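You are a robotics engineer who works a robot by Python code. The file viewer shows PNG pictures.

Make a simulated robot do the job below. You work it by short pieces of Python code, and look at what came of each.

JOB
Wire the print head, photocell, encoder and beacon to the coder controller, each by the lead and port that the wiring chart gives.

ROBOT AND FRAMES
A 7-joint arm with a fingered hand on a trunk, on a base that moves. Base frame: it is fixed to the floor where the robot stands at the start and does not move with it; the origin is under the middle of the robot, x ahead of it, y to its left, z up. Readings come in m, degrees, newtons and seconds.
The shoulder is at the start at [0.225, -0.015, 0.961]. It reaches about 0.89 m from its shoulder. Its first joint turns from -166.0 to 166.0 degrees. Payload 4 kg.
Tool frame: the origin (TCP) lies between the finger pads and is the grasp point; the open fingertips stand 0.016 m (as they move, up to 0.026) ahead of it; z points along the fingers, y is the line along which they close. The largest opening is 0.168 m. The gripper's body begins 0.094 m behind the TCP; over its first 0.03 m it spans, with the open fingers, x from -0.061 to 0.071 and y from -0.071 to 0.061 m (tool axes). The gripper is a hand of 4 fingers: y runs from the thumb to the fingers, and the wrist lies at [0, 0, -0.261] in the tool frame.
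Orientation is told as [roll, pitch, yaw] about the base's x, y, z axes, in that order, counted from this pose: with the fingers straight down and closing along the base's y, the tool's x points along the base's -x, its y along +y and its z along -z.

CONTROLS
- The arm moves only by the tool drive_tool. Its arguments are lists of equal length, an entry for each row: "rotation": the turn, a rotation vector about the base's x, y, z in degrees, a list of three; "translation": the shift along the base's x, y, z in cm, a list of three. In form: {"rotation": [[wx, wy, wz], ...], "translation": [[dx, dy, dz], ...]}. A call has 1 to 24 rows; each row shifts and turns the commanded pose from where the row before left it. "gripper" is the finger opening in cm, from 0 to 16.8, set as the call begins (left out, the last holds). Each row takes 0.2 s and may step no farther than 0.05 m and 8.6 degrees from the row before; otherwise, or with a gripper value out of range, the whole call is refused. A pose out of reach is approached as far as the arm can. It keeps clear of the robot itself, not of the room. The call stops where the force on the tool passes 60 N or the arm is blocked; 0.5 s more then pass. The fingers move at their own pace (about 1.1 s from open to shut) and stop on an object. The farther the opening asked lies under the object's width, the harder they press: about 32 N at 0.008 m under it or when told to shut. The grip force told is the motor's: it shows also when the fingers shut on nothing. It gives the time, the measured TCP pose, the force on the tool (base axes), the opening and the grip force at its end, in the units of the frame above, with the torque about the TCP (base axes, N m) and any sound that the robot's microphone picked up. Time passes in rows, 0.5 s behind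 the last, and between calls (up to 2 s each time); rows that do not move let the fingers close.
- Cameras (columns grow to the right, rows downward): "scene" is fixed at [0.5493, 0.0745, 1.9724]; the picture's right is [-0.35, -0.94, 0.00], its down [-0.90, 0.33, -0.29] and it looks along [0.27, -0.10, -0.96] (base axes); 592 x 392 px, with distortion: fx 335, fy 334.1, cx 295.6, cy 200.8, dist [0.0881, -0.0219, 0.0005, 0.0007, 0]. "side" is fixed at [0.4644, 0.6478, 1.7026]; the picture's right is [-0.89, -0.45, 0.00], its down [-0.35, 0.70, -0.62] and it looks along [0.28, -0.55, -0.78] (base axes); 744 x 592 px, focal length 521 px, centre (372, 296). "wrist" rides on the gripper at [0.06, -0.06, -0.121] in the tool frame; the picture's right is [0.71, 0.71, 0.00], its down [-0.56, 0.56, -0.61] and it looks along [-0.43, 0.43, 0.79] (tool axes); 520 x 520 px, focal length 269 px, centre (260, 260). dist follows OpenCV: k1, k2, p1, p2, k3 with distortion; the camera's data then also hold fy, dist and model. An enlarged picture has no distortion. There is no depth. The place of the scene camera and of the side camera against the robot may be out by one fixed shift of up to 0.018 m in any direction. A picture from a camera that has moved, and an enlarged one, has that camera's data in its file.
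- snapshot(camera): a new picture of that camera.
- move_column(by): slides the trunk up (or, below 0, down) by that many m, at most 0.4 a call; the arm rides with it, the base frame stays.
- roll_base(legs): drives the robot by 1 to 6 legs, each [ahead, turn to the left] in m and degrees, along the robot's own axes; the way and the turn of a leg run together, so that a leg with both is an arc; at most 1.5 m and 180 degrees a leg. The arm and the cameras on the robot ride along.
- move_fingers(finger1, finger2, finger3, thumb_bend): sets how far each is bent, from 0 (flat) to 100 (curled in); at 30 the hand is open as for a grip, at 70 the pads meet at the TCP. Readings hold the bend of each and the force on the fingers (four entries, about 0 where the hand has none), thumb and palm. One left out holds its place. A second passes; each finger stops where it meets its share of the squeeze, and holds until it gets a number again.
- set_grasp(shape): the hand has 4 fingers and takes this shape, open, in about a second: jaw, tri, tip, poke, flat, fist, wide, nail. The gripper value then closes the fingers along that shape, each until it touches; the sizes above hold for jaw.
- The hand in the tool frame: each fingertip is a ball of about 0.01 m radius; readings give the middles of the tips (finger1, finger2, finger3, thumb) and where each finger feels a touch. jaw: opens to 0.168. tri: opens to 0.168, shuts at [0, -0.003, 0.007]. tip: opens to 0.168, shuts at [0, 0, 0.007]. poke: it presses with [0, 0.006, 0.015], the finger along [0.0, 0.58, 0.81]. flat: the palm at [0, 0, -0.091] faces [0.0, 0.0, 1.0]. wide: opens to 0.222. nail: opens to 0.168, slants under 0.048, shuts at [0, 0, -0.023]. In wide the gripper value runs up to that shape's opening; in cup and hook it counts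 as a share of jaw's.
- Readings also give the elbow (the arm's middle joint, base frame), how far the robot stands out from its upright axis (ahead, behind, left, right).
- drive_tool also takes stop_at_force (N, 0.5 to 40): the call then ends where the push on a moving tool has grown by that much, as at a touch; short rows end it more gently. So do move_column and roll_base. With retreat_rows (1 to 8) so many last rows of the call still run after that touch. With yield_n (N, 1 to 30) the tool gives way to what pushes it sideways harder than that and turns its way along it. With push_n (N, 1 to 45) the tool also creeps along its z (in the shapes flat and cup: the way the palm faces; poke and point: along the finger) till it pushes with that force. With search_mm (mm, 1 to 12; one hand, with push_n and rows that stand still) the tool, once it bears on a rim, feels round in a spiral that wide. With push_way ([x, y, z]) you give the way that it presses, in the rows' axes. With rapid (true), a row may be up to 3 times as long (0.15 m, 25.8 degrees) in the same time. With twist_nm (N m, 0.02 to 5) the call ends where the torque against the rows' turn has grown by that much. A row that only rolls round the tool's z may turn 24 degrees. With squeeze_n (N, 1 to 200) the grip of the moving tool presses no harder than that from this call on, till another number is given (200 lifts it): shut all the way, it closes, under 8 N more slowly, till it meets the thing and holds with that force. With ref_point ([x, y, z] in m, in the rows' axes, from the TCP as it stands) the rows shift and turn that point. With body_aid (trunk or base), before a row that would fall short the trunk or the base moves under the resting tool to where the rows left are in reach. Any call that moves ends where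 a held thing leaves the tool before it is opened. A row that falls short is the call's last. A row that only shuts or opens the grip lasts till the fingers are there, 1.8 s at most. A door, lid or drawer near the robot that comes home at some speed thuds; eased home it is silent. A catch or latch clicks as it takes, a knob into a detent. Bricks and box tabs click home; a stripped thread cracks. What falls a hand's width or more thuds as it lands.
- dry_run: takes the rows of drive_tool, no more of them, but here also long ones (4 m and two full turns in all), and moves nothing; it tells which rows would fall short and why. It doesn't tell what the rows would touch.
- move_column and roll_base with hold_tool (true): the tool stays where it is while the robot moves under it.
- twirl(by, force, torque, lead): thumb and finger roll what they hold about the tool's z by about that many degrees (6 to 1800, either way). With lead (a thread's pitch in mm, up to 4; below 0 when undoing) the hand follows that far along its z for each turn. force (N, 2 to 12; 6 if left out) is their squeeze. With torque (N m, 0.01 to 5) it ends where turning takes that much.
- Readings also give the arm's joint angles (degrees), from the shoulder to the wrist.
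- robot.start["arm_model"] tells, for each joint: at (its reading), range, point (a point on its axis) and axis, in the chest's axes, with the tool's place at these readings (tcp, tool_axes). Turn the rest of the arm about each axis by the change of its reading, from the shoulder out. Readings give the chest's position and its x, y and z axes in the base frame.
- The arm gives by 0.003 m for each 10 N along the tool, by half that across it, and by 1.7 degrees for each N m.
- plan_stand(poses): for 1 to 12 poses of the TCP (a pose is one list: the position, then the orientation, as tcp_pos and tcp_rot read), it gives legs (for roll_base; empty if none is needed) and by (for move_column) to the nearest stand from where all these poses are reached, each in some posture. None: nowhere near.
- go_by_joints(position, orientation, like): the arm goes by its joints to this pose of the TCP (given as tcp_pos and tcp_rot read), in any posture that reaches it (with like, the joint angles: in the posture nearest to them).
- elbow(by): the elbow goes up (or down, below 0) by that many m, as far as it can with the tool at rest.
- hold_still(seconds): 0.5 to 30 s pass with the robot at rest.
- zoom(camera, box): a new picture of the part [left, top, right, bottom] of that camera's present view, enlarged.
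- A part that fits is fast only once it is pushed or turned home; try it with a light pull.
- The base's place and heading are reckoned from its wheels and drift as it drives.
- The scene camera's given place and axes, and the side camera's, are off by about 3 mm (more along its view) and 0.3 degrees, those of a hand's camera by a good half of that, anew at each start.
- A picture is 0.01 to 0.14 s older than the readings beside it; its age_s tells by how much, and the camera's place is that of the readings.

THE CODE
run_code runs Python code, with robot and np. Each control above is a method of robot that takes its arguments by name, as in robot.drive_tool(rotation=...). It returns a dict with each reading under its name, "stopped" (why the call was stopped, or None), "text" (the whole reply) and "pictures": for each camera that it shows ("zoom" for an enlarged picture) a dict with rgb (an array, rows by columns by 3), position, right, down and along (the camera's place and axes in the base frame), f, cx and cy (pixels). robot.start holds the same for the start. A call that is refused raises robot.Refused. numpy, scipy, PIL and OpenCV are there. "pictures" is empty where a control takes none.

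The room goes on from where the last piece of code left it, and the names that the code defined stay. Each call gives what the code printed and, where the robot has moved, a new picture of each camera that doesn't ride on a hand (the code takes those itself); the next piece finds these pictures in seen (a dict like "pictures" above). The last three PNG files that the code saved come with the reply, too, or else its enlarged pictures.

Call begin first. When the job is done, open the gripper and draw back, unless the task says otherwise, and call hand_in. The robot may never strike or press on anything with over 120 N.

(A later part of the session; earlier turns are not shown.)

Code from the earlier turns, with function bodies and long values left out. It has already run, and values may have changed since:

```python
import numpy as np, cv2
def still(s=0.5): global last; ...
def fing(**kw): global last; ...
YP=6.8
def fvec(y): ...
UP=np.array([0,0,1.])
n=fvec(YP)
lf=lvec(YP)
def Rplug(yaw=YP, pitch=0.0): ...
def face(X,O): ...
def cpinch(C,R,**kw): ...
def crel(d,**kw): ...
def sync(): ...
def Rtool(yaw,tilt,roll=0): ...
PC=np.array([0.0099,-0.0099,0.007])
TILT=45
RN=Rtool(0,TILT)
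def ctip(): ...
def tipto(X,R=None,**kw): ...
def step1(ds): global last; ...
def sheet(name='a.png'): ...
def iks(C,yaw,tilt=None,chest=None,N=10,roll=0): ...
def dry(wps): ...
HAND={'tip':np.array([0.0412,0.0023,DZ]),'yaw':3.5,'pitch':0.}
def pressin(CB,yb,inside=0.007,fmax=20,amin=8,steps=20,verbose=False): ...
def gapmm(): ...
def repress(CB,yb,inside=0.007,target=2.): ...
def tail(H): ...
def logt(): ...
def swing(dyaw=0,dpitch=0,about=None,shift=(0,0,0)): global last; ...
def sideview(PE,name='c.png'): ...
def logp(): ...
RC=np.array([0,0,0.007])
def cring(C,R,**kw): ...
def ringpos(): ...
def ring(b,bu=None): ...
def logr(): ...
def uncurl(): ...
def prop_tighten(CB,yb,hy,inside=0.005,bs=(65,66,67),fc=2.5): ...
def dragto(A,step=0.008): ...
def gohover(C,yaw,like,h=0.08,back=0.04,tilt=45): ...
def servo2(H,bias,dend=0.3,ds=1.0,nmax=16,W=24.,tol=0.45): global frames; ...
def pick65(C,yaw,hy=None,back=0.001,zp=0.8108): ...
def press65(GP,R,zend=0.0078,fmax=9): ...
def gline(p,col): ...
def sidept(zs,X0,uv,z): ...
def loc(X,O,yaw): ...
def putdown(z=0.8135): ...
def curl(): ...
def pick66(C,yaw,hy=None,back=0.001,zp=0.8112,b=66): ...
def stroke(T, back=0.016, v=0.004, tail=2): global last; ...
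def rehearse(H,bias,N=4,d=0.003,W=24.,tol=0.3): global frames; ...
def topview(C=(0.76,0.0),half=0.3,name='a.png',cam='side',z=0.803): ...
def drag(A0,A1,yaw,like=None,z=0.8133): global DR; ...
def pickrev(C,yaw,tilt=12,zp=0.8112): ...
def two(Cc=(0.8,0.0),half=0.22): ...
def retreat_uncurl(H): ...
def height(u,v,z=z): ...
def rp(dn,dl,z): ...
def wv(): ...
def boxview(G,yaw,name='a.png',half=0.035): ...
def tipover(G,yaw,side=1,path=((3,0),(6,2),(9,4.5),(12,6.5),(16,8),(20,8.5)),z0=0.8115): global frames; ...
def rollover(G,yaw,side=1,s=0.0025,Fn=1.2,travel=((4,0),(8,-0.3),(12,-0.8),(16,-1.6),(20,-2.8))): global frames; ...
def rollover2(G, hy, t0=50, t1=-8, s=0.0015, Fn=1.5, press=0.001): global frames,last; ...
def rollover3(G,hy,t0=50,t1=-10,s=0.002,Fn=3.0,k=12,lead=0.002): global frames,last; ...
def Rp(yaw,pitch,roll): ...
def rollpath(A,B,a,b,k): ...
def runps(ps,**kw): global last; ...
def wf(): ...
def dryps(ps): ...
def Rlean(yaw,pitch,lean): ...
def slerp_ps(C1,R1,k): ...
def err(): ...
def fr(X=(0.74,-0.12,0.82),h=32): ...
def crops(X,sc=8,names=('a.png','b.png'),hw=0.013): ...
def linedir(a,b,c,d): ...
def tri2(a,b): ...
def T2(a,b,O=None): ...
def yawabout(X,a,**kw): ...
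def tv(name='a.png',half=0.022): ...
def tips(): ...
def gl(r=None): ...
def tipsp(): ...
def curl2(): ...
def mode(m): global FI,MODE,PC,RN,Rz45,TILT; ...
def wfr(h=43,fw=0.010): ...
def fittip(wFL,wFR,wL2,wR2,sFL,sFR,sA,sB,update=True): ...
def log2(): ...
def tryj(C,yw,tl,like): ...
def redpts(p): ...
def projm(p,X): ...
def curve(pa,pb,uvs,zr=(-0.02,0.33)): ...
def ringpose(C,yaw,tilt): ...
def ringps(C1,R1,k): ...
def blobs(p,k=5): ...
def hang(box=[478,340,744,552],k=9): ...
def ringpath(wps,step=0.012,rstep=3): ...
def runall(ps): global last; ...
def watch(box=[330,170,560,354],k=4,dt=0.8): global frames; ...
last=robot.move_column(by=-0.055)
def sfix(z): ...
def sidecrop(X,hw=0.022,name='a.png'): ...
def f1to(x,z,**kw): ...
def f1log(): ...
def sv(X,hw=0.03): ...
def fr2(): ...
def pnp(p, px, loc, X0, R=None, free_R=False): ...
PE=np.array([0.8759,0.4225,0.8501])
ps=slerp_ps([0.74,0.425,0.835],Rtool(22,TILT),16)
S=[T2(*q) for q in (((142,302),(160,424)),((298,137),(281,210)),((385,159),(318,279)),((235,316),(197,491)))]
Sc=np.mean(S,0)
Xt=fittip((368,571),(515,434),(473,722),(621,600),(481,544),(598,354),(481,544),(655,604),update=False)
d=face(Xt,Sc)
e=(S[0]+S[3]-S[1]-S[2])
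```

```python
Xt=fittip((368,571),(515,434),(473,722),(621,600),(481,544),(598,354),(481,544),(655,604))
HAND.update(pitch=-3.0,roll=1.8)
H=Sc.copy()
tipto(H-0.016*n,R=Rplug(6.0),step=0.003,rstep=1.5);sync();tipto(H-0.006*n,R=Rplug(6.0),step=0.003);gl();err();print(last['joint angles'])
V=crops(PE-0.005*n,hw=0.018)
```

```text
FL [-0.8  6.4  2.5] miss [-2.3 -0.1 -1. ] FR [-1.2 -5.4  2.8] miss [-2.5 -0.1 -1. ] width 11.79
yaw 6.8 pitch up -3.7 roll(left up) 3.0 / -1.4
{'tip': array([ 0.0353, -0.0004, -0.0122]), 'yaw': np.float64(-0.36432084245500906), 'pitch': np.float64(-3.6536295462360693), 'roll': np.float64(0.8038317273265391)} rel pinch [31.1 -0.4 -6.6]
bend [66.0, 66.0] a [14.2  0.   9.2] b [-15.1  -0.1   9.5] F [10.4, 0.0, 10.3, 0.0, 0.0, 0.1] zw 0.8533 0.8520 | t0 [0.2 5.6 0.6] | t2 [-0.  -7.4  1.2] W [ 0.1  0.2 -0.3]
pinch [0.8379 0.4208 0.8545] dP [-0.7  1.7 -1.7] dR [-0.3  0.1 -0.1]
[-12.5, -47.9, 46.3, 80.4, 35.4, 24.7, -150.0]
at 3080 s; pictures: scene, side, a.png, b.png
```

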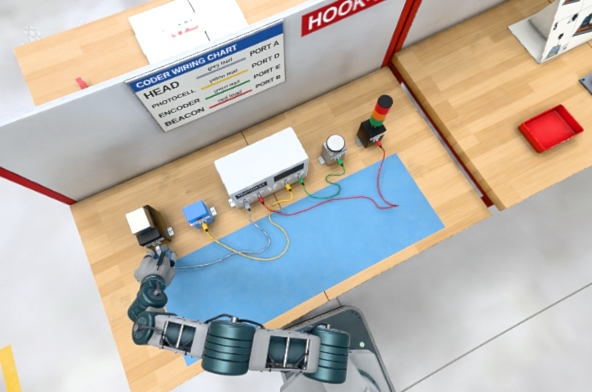

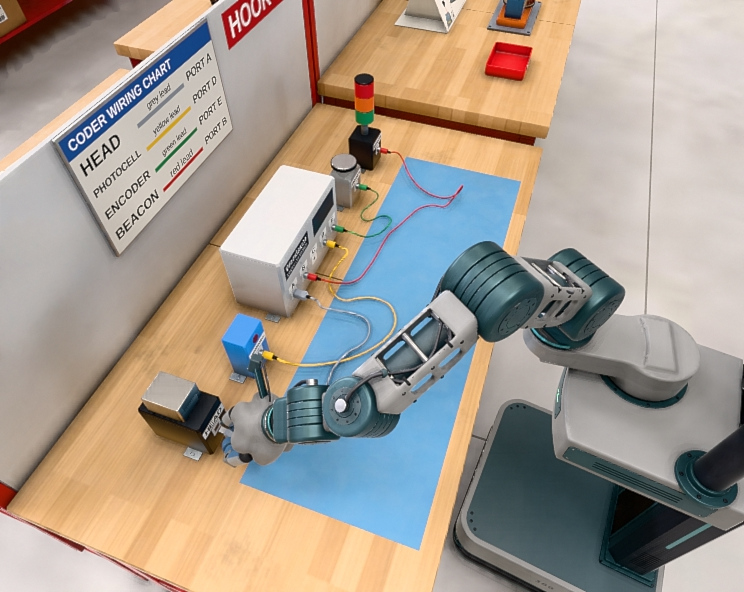

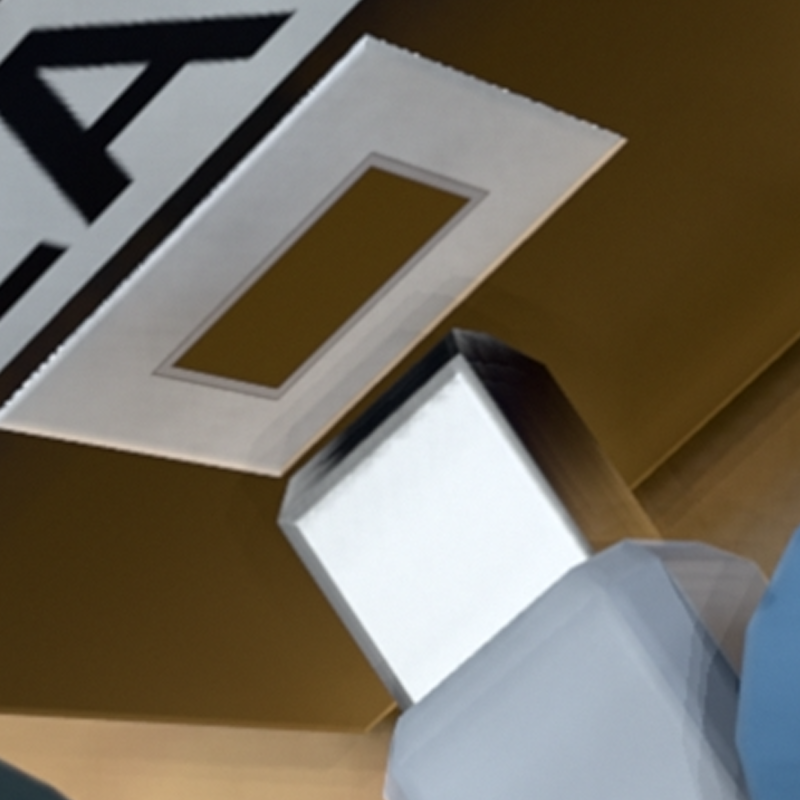

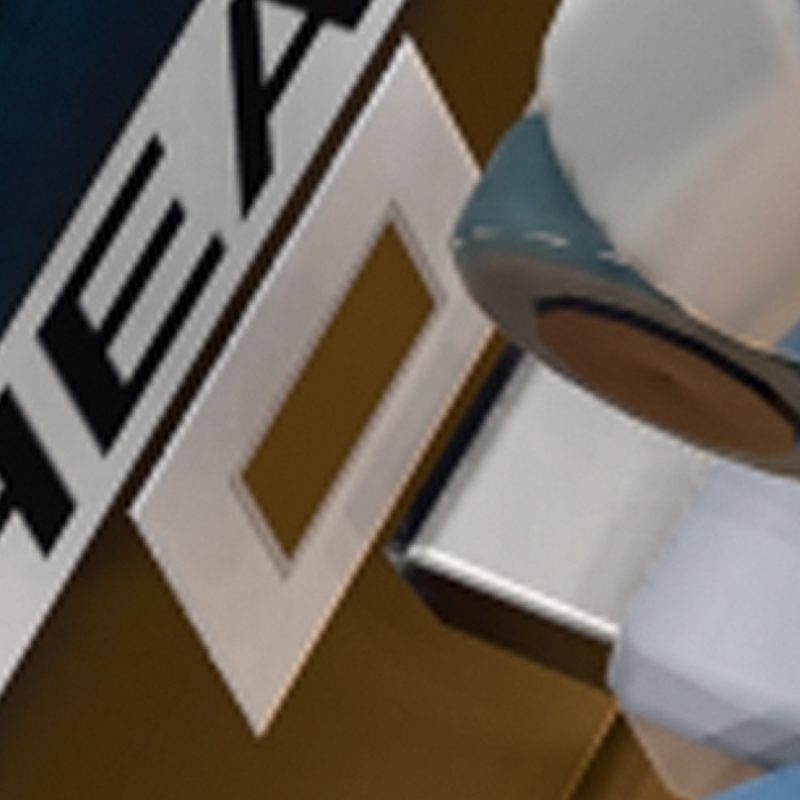

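```python
S=[T2(*q) for q in (((171,367),(241,478)),((375,165),(390,218)))]
Tt=[T2(*q) for q in (((279,519),(402,556)),((463,354),(545,324)))]
d=face(np.mean(Tt,0),np.mean(S,0));print('tip top - socket top',d)
c=-0.001*(d[1]*lf+(d[2]+0.55)*UP)
step1(0.001*(-3.3-d[0])*n+c);gl();err()
V=crops(PE-0.003*n,hw=0.016)
```

```text
[1.7 6.3 4.7] miss [-3.2  0.3 -1.6]
[ 1.6 -6.9  4.4] miss [-3.   0.3 -1.5]
[-6.4  6.9  3.1] miss [-3.1  0.1 -1.4]
[-7.1 -4.9  3.4] miss [-3.1  0.1 -1.4]
tip top - socket top [-8.4  1.3 -1.3]
bend [66.0, 66.0] a [14.2  0.   9.2] b [-15.1  -0.1   9.5] F [10.4, 0.1, 10.3, 0.0, 0.0, 0.0] zw 0.8568 0.8556 | t0 [0.1 4.8 0.1] | t2 [-0.9 -7.3  0.5] W [ 0.6 -0.  -0.5]
pinch [0.8435 0.4184 0.858 ] dP [-0.3 -0.1  1. ] dR [-0.2 -0.   0. ]
at 3081 s; pictures: scene, side, a.png, b.png
```

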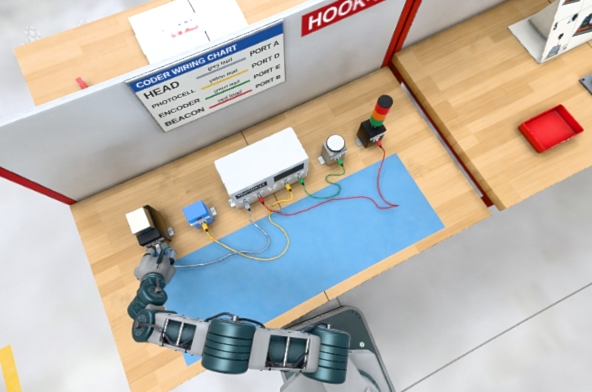

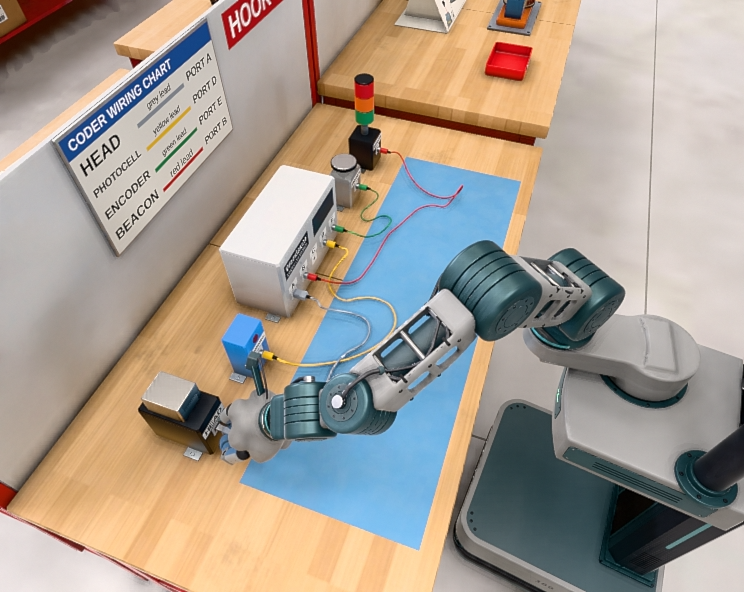

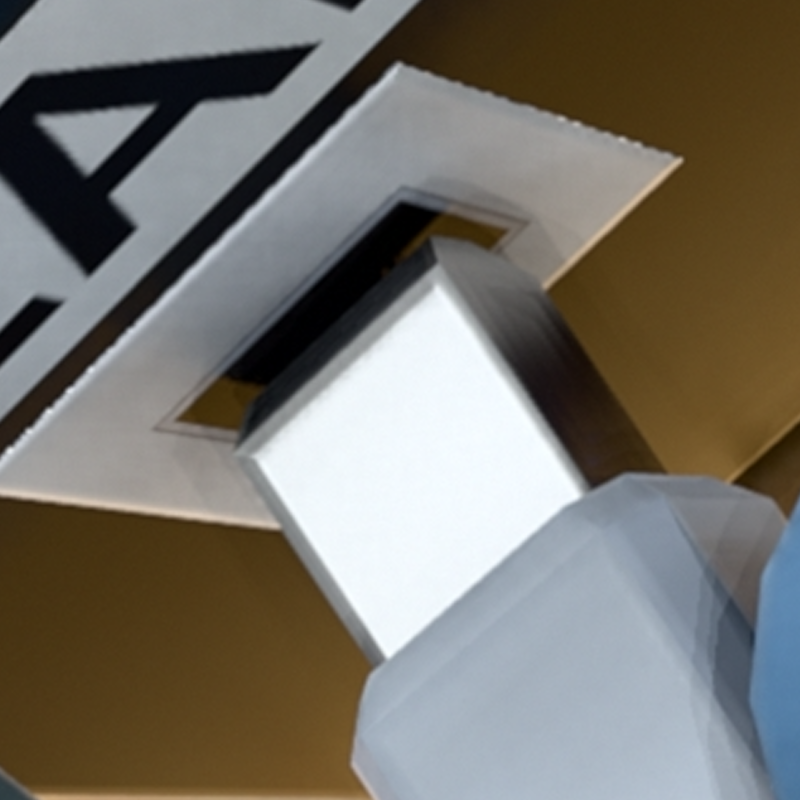

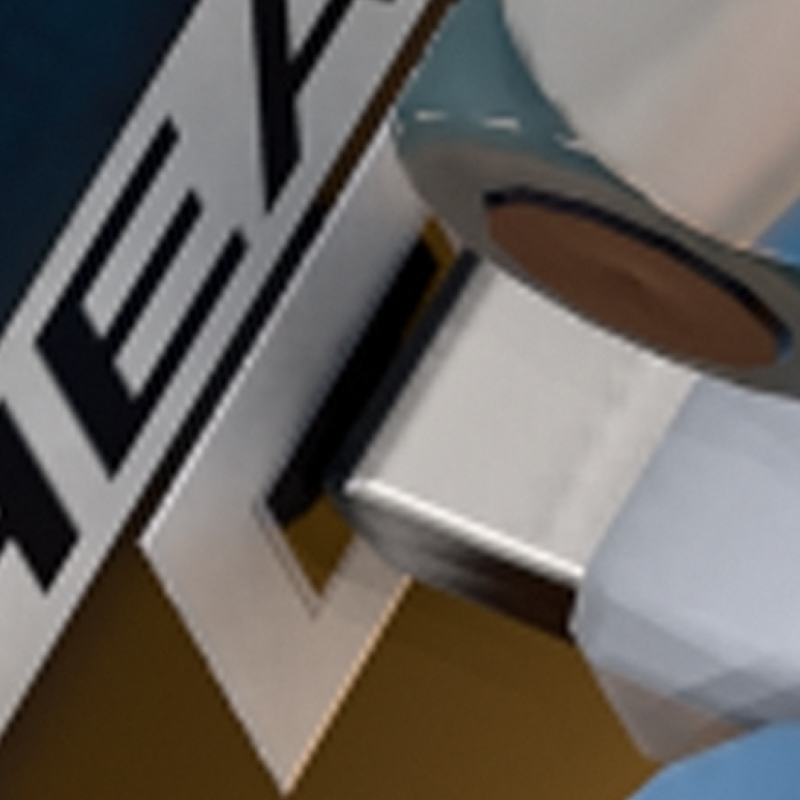

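```python
S=[T2(*q) for q in (((174,422),(266,500)),((405,200),(434,208)))]
Tt=[T2(*q) for q in (((236,453),(341,491)),((440,267),(502,230)))]
d=face(np.mean(Tt,0),np.mean(S,0));print('tip top - socket top',d)
```

```text
[0.8 6.5 4.9] miss [-2.6  0.1 -1.2]
[ 0.7 -6.6  4.7] miss [-2.4  0.1 -1.1]
[-1.8  5.2  4.6] miss [-2.5  0.  -1.1]
[-2.5 -6.5  5.3] miss [-2.4  0.  -1.1]
tip top - socket top [-3.  -0.6  0.2]
at 3081 s; pictures: none, as the robot has not moved
```

```python
frames=[]
c=-0.001*(d[1]*lf+(d[2]+0.55)*UP)
H=ctip()+c+0.0014*n
step1(0.002*n+c);log2()
for i in range(4):
    step1(0.002*n);F=log2()
    if F[0]<-5 or last['finger forces'][0]<4: break
sheet()
V=crops(PE-0.006*n,names=('b.png','c.png'),hw=0.02)
```

```text
bend [66.0, 66.0] a [14.2  0.   9.2] b [-15.1  -0.1   9.5] F [10.4, 0.1, 10.3, 0.0, 0.0, 0.0] zw 0.8543 0.8531 | t0 [-0.3  4.9  0.1] | t2 [-0.6 -6.9  0.1] W [ 0.1  0.2 -0.6]
   tip [0.6 0.  0. ] F [-0.1  0.  -0.1] []
bend [66.0, 66.0] a [14.2  0.   9.2] b [-15.1  -0.1   9.5] F [10.9, 0.0, 10.6, 0.0, 0.0, 0.0] zw 0.8546 0.8533 | t0 [ 0.6  4.6 -0.1] | t2 [-0.1 -7.   0.7] W [-2.2  0.1  0.4]
   tip [2.6 0.  0. ] F [-1.8 -0.4 -0.4] []
bend [66.0, 67.0] a [14.2  0.   9.2] b [-15.1  -0.1   9.5] F [11.4, 0.1, 10.6, 0.0, 0.1, 0.0] zw 0.8547 0.8534 | t0 [-0.5  4.8  0.6] | t2 [-0.9 -7.5  0.4] W [-2.8 -0.6  0.6]
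   tip [4.6 0.  0. ] F [-3.5 -0.5 -0.1] []
bend [66.0, 67.0] a [16.1 -0.5  9.3] b [-15.1  -0.1   9.5] F [11.4, 0.0, 10.8, 0.0, 0.1, 0.0] zw 0.8559 0.8543 | t0 [-0.1  7.2 -0.7] | t2 [-1.  -6.5  0.3] W [-3.  -0.4  0.6]
   tip [6.6 0.  0. ] F [-4.2 -1.   0.7] []
bend [66.0, 67.0] a [16.1 -0.5  9.3] b [-15.1  -0.1   9.5] F [11.6, 0.0, 11.2, 0.0, 0.0, 0.1] zw 0.8555 0.8539 | t0 [-0.9  7.5  0.1] | t2 [-0.5 -6.6  0.1] W [-5.3 -0.3  2.2]
   tip [8.6 0.  0. ] F [-5.6 -0.3  1.1] []
at 3086 s; pictures: scene, side, a.png, b.png, c.png
```

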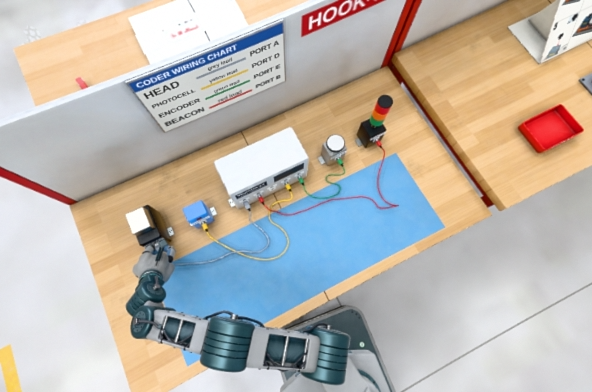

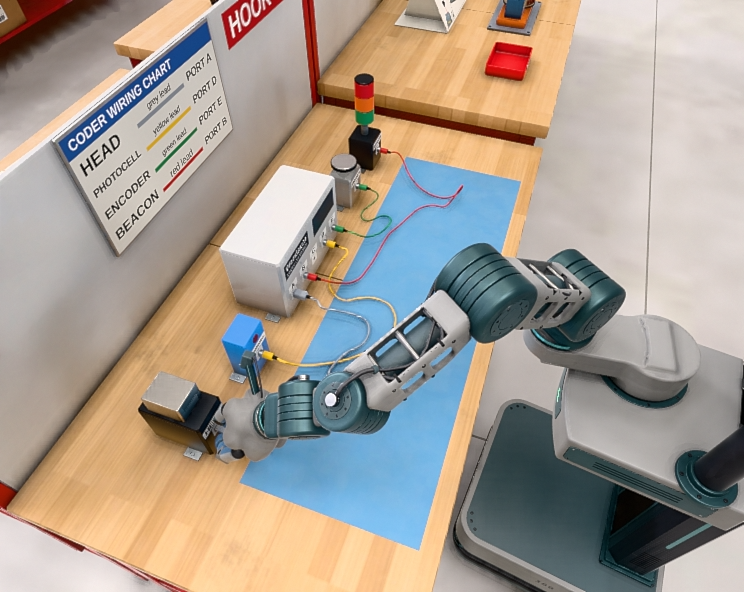

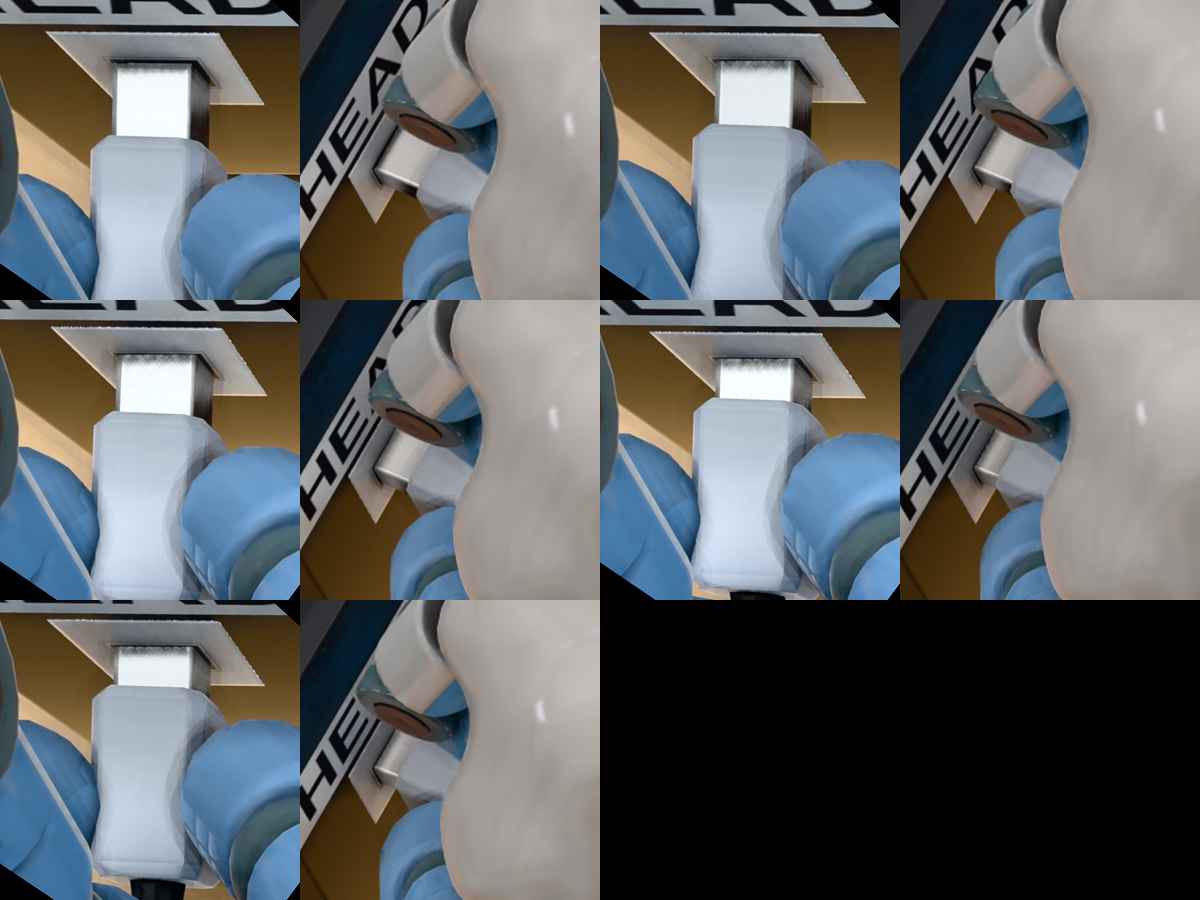

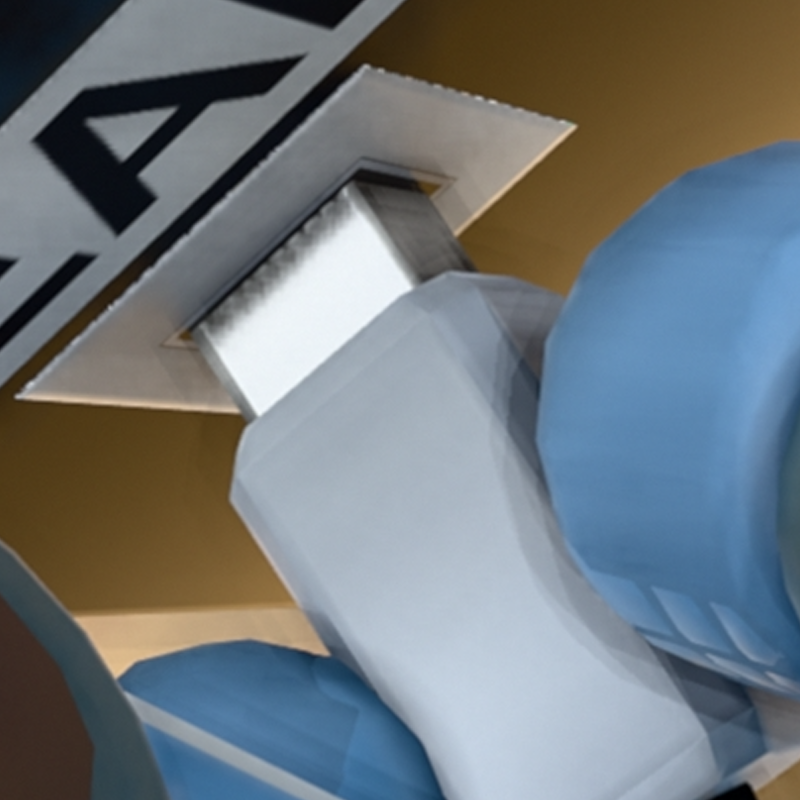

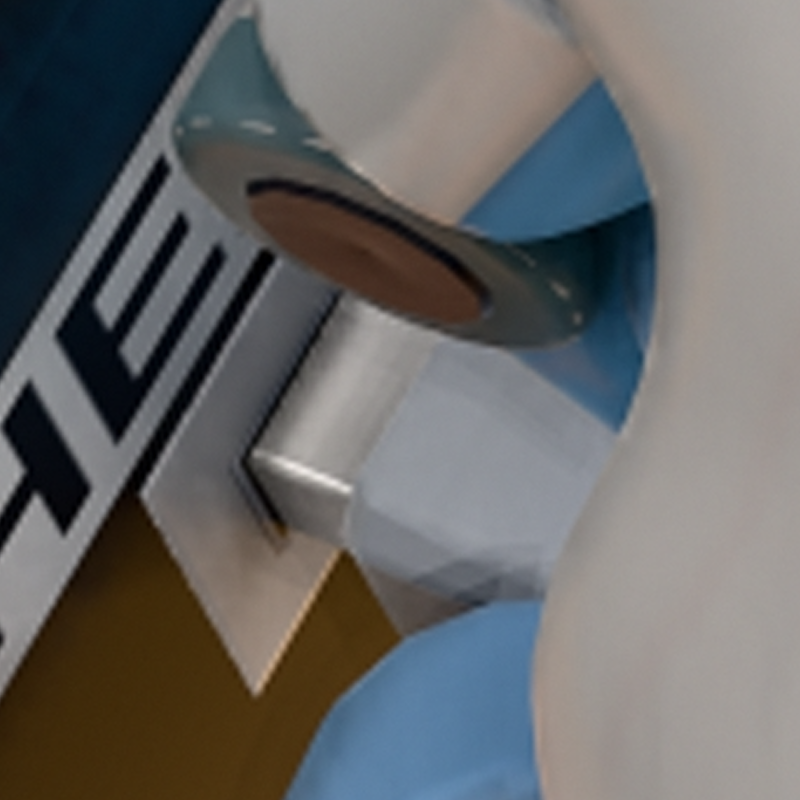

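```python
frames=[]
step1(-0.002*n);still(0.8);log2()
fing(finger1=61,finger3=61);log2();still(2.0);log2();sheet()
```

```text
bend [66.0, 67.0] a [16.1 -0.5  9.3] b [-15.1  -0.1   9.5] F [11.2, 0.0, 11.0, 0.1, 0.0, 0.0] zw 0.8558 0.8542 | t0 [-0.5  7.3 -0.1] | t2 [-0.  -7.2  0.2] W [-3.  -0.5  0.2]
   tip [6.6 0.  0. ] F [-3.  -0.4 -0. ] []
bend [61.0, 61.0] a [28.4  0.8  7.5] b [-28.3   0.1   8.5] F [0.1, 0.0, 0.1, 0.0, 0.0, 0.1] zw 0.8557 0.8533 W [-0.5  0.4  0. ]
   tip [6.6 0.  0. ] F [-1.  -0.1  0.1] []
bend [61.0, 61.0] a [28.3  0.1  7.2] b [-28.1   0.1   6.8] F [0.0, 0.0, 0.0, 0.1, 0.0, 0.0] zw 0.8562 0.8546 W [ 0.2 -0.3 -0.3]
   tip [6.6 0.  0. ] F [-0.   0.2  0. ] []
at 3090 s; pictures: scene, side, a.png
```

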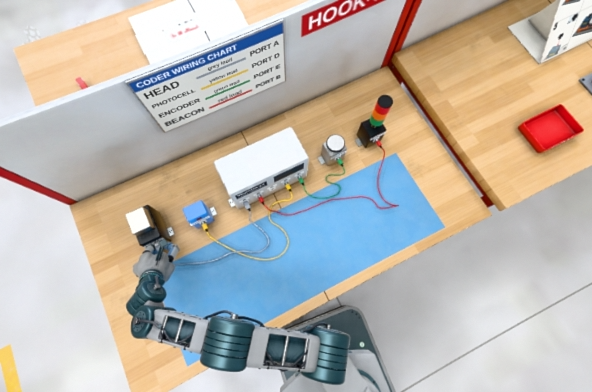

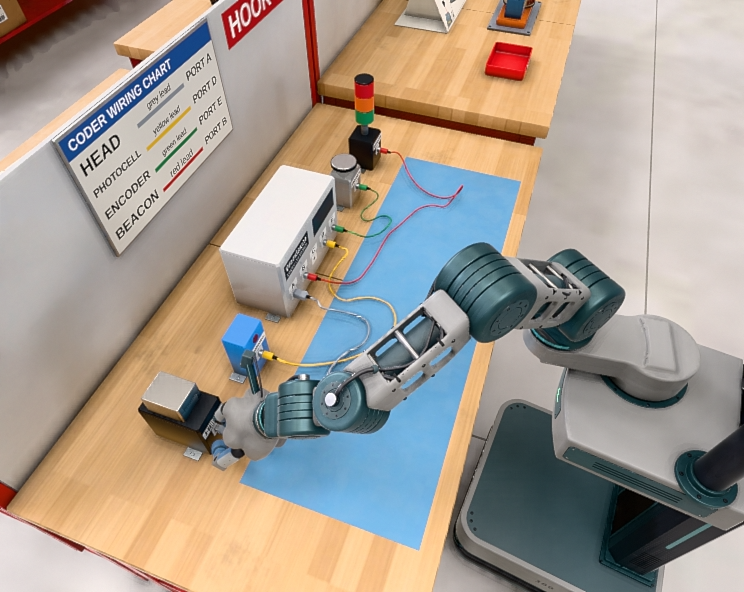

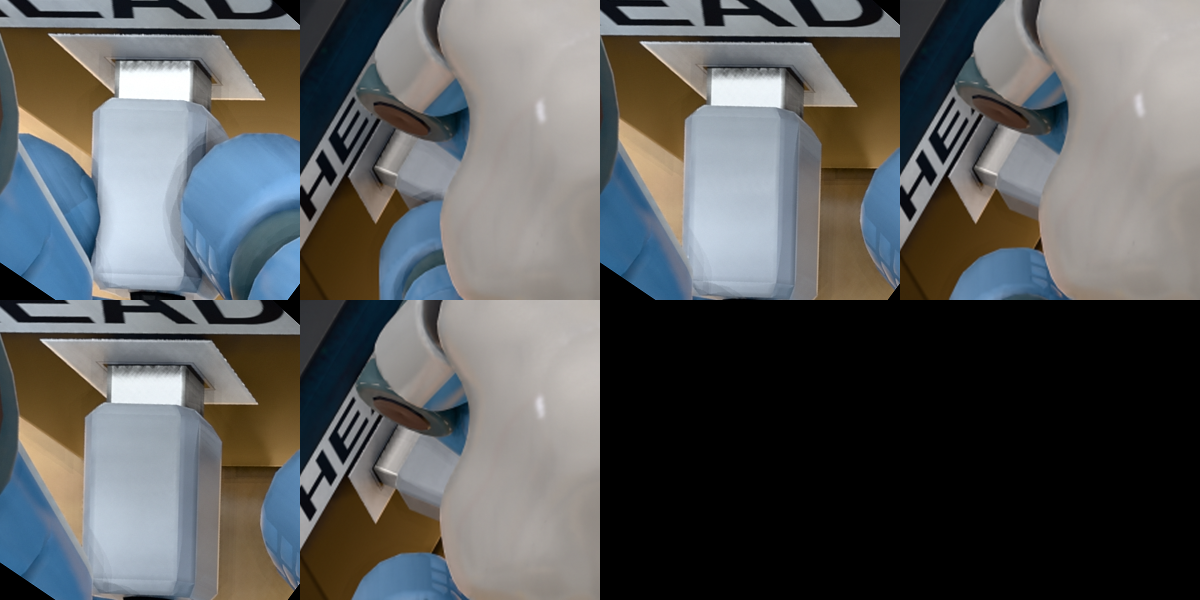

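```python
crel(0.016*UP-0.004*n,step=0.004);crel(-0.03*n+0.03*UP,step=0.008)
cpinch([0.76,0.40,0.95],Rtool(6,TILT),step=0.02)
V=crops(PE-0.045*n,names=('a.png','b.png'),hw=0.05)
fing(finger1=52,finger3=52);fing(thumb_bend=58);still(1.5);fing(finger2=60);still(1.8);fing(finger1=62,finger2=62,finger3=62,thumb_bend=62);print(last['bend'])
mode('adj');H=PE.copy()
for tl,X in ((66,rp(-50,0,0.863)),(78,rp(-48,0,0.85)),(78,rp(-30,0,0.85))):
    R=Rtool(YP,tl);Cq=X-R@RC+R@PC
    print(tl,[q.astype(int).tolist() for q in iks(Cq,YP,tl,N=16)])
```

```text
[61.0, 62.0, 61.0, 62.0]
66 [[-31, -36, 48, 108, 55, -15, -170], [-110, 75, 58, 79, 27, -18, 156], [29, -105, 81, 34, 61, 13, 159]]
78 [[-40, -27, 63, 105, 70, -26, -155], [-119, 83, 72, 66, 34, -30, 160], [25, -103, 91, 31, 67, 0, 165]]
78 [[-41, -23, 63, 102, 68, -27, -159], [-116, 81, 74, 63, 32, -29, 158], [23, -99, 91, 31, 66, -1, 164]]
at 3102 s; pictures: scene, side, a.png, b.png
```

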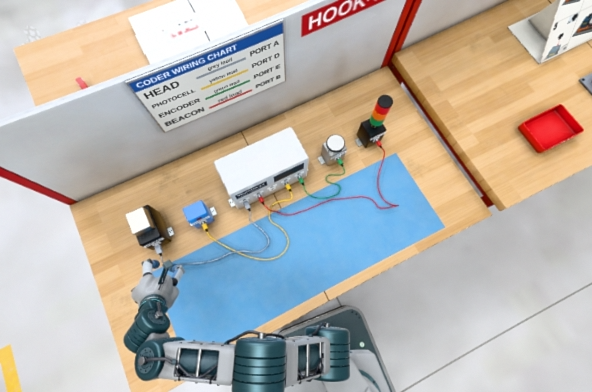

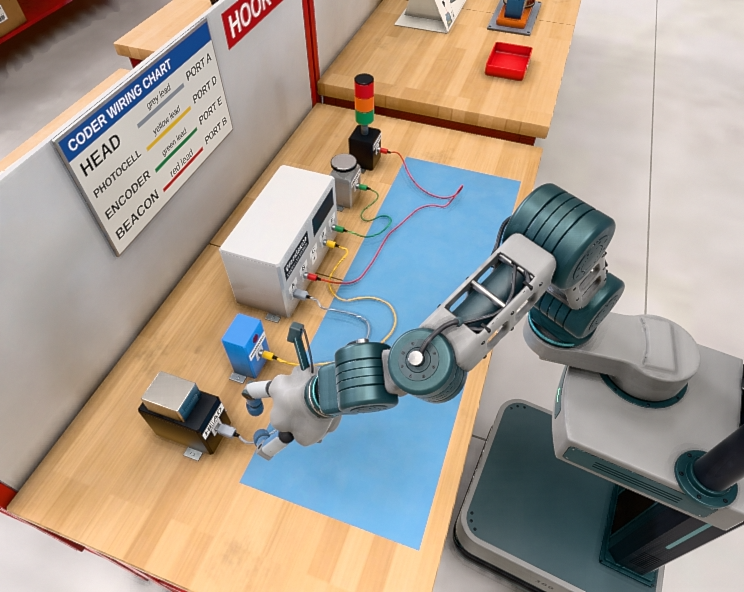

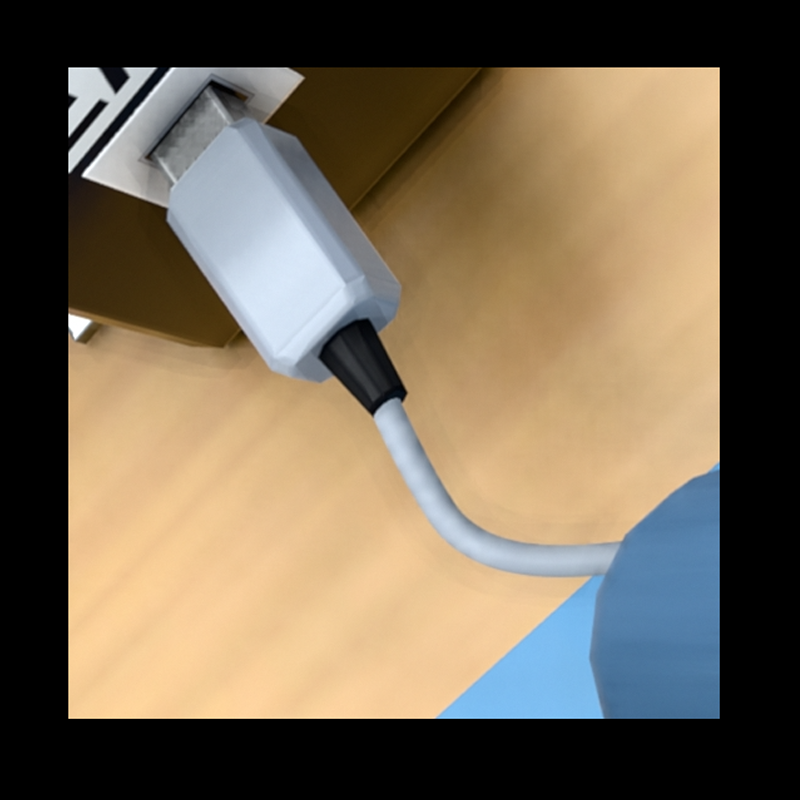

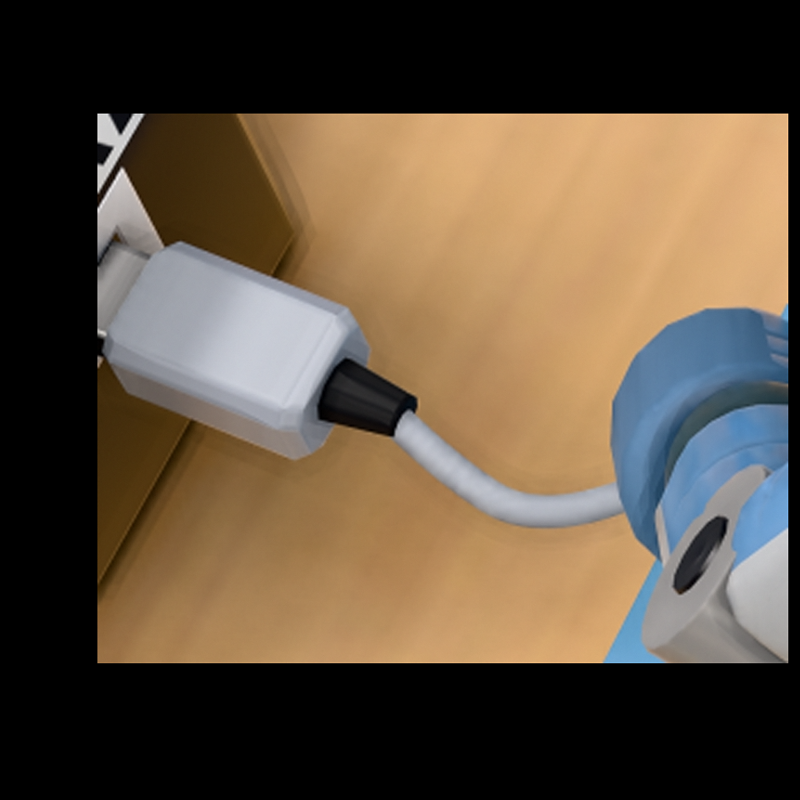

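```python
Hh=T2((178,122),(85,290))
for a,b in [((348,340),(338,390)),((390,402),(406,415)),((420,480),(465,480)),((480,545),(530,510)),((560,560),(600,503))]: print(face(tri2(a,b)[0],PE),np.round(1000*np.diff(tri2(a,b),axis=0)[0],1))
crel([-0.07,-0.15,0.10],step=0.025)
tryj(np.array([0.70,0.25,1.05]),15,55,[-85,85,5,115,-15,10,135]);err();print(last['elbow'])
R=Rtool(YP,62);ps=slerp_ps(rp(-75,0,0.92)-R@RC+R@PC,R,12);r=dryps(ps)
```

```text
[1.  0.5 2.6] miss [-2.1  0.6 -1.1]
[-34.3   0.8  -0.4] [-2.2 -0.1 -0.9]
[-44.3   1.1   0.1] [-2.1 -0.1 -0.8]
[-53.    5.1  -3.2] [-2.9 -0.4 -1.1]
[-63.5   5.   -6.8] [-0.9 -0.2 -0.3]
[-70.4  -0.5 -12.6] [0.2 0.  0.1]
ok [-86.2, 82.6, -16.4, 136.4, -9.2, 5.4, 129.5] None
pinch [0.6998 0.2508 1.0495] dP [-0.2  0.9 -0.5] dR [ 0.1 -0.  -0.2]
[0.2166, 0.1617, 1.3025]
every row is in reach
fingertips at the last pose, as now bent (base frame): [[0.813, 0.396, 0.937], [0.794, 0.394, 0.904], [0.79, 0.432, 0.904], [0.808, 0.434, 0.937]]
at 3109 s; pictures: scene, side
```

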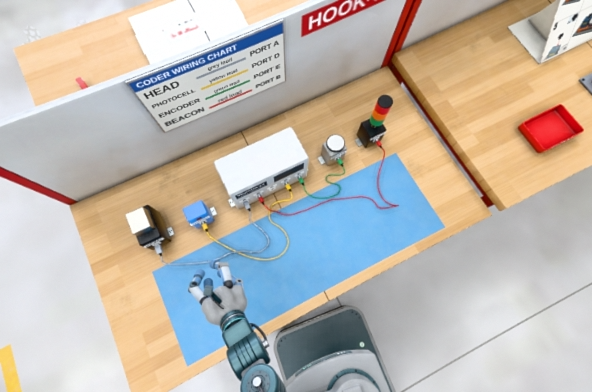

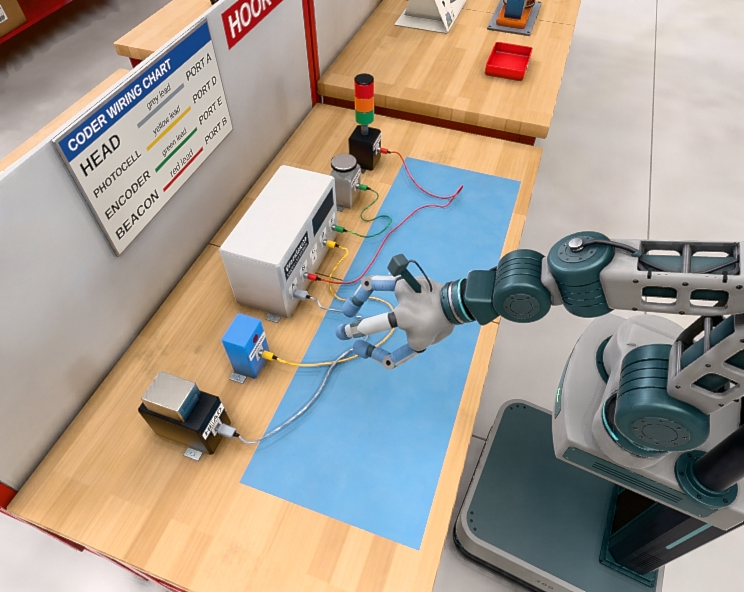

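```python
runps(ps);sync();err()
frames=[]
cring(rp(-52,0.8,0.885),Rtool(YP,66),step=0.008);wv();err();print(last['joint angles'],last['elbow'])
R=Rtool(YP,78);ps=slerp_ps(rp(-48,0.8,0.85)-R@RC+R@PC,R,6);ps.append((rp(-30,0.8,0.85)-R@RC,R));r=dryps(ps)
cring(rp(-49.5,0.8,0.873),Rtool(YP,66),step=0.004);wv();err();sheet()
V=crops(PE-0.05*n,names=('b.png','c.png'),hw=0.05)
```

```text
[-90.4, 50.7, 36.1, 103.4, 29.7, -15.0, 160.2]
pinch [0.8085 0.4143 0.9333] dP [ 0.5 -0.2  0.9] dR [0.  0.1 0.2]
[-52.    0.8  34.9] [ 0.3  0.3 -0.5] [0.0, 0.1, 0.1, 0.0, 0.1, 0.1]
pinch [0.8311 0.4193 0.8985] dP [1.3 1.5 0.8] dR [0.3 0.1 0.1]
[-89.1, 49.7, 45.9, 99.1, 32.3, -23.4, 163.9] [0.4112, 0.2983, 1.201]
every row is in reach
fingertips at the last pose, as now bent (base frame): [[0.853, 0.402, 0.869], [0.844, 0.4, 0.832], [0.84, 0.438, 0.831], [0.848, 0.439, 0.869]]
[-49.5   0.8  22.9] [ 0.6 -0.7  0.1] [0.1, 0.0, 0.1, 0.0, 0.0, 0.1]
pinch [0.832  0.4173 0.8841] dP [-0.3 -0.8 -1.6] dR [0.1 0.1 0.1]
at 3116 s; pictures: scene, side, a.png, b.png, c.png
```

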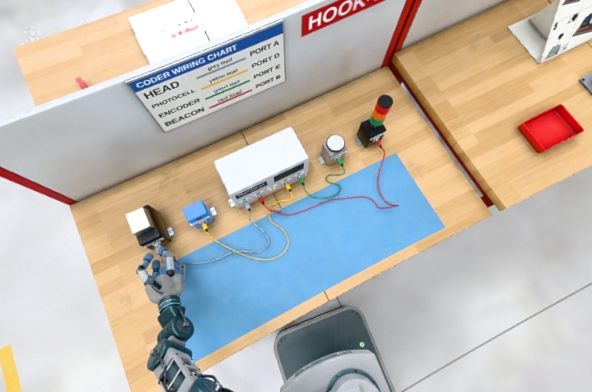

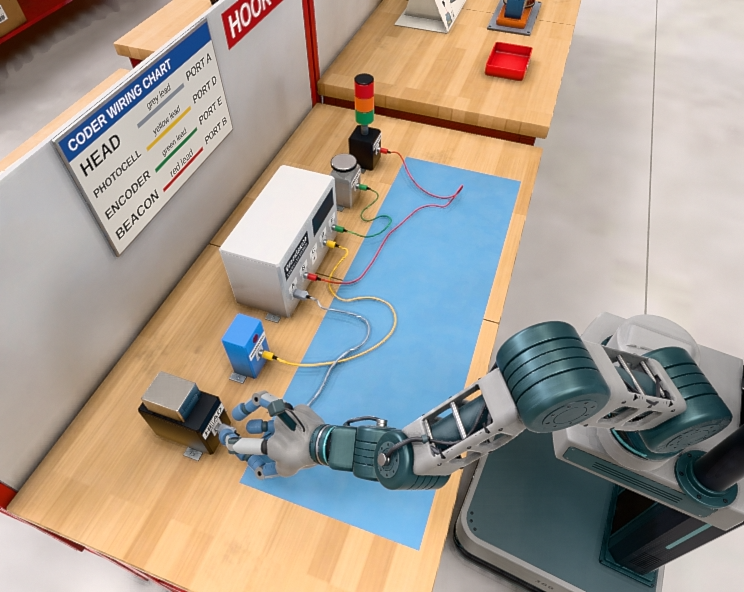

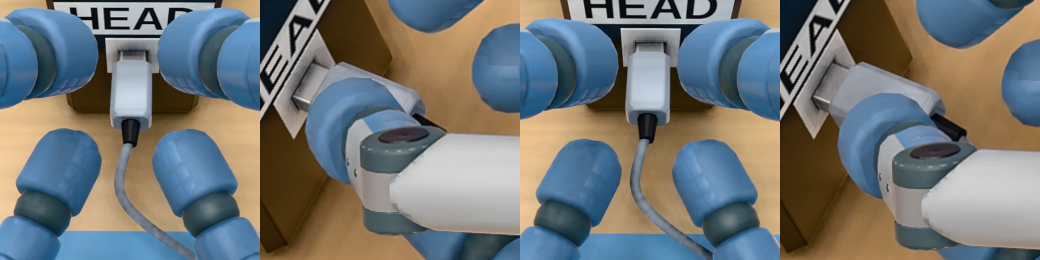

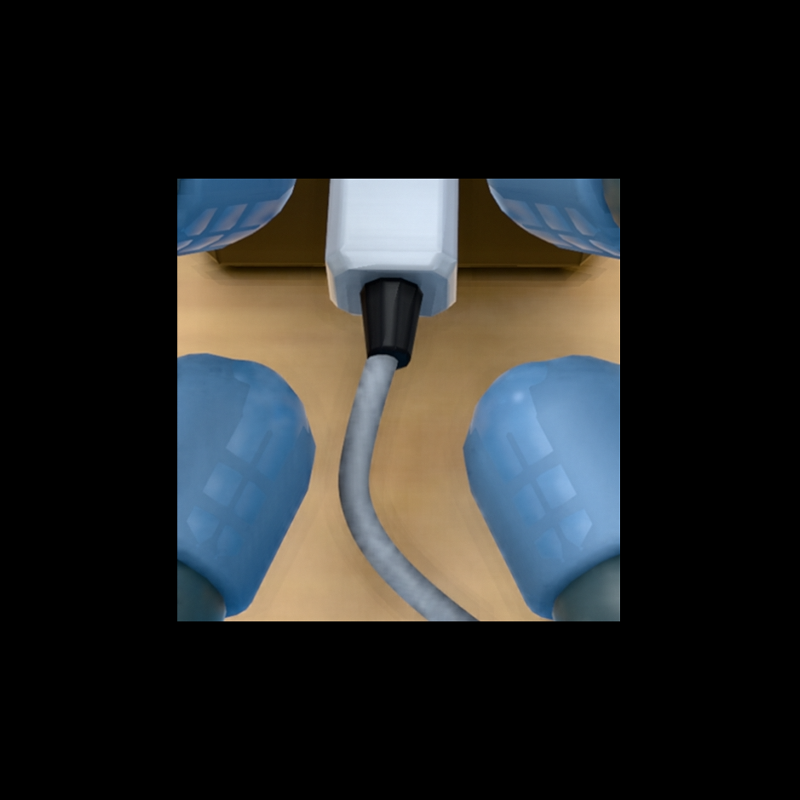

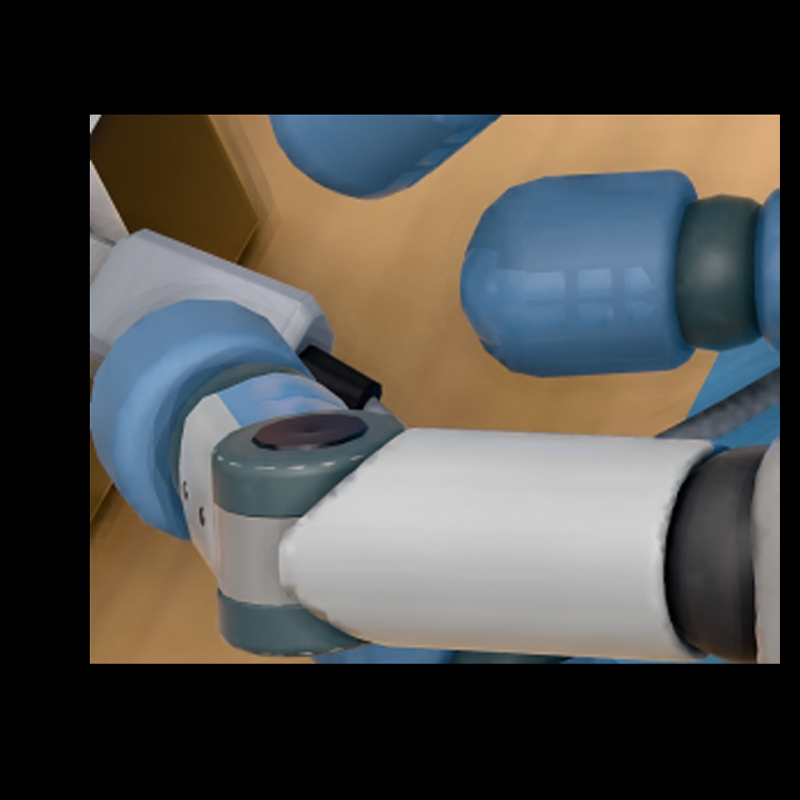

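```python
frames=[]
cring(rp(-48.5,0.8,0.858),Rtool(YP,68),step=0.003,rstep=1.5);wv()
ring(65);wv()
cring(rp(-48,0.8,0.8502),Rtool(YP,77),step=0.002,rstep=1.5);wv();err();print(last['joint angles'])
ring(67);wv();sheet()
V=crops(PE-0.035*n,names=('b.png','c.png'),hw=0.04)
```

```text
[-48.5   0.8   7.9] [-0.1 -0.6 -0.1] [0.0, 0.1, 0.1, 0.1, 0.0, 0.0]
[65.0, 65.0, 65.0, 65.0] [0.1, 0.0, 0.0, 0.0, 0.0, 0.0] [-0.2  0.4  0.1]
[-48.5   0.8   7.9] [-0.2  0.4  0.1] [0.1, 0.0, 0.0, 0.0, 0.0, 0.0]
[-48.    0.8   0.1] [ 0.7 -0.4  0.8] [0.0, 0.0, 0.0, 0.0, 0.0, 0.0]
pinch [0.8308 0.4174 0.8641] dP [-0.5 -0.6  0.2] dR [ 0.2 -0.   0.3]
[-98.0, 58.3, 63.4, 88.4, 42.0, -37.9, 172.4]
[67.0, 67.0, 67.0, 67.0] [0.0, 0.0, 0.1, 0.0, 0.0, 0.0] [-0.5 -0.1  0.1]
[-48.    0.8   0.1] [-0.5 -0.1  0.1] [0.0, 0.0, 0.1, 0.0, 0.0, 0.0]
at 3121 s; pictures: scene, side, a.png, b.png, c.png
```

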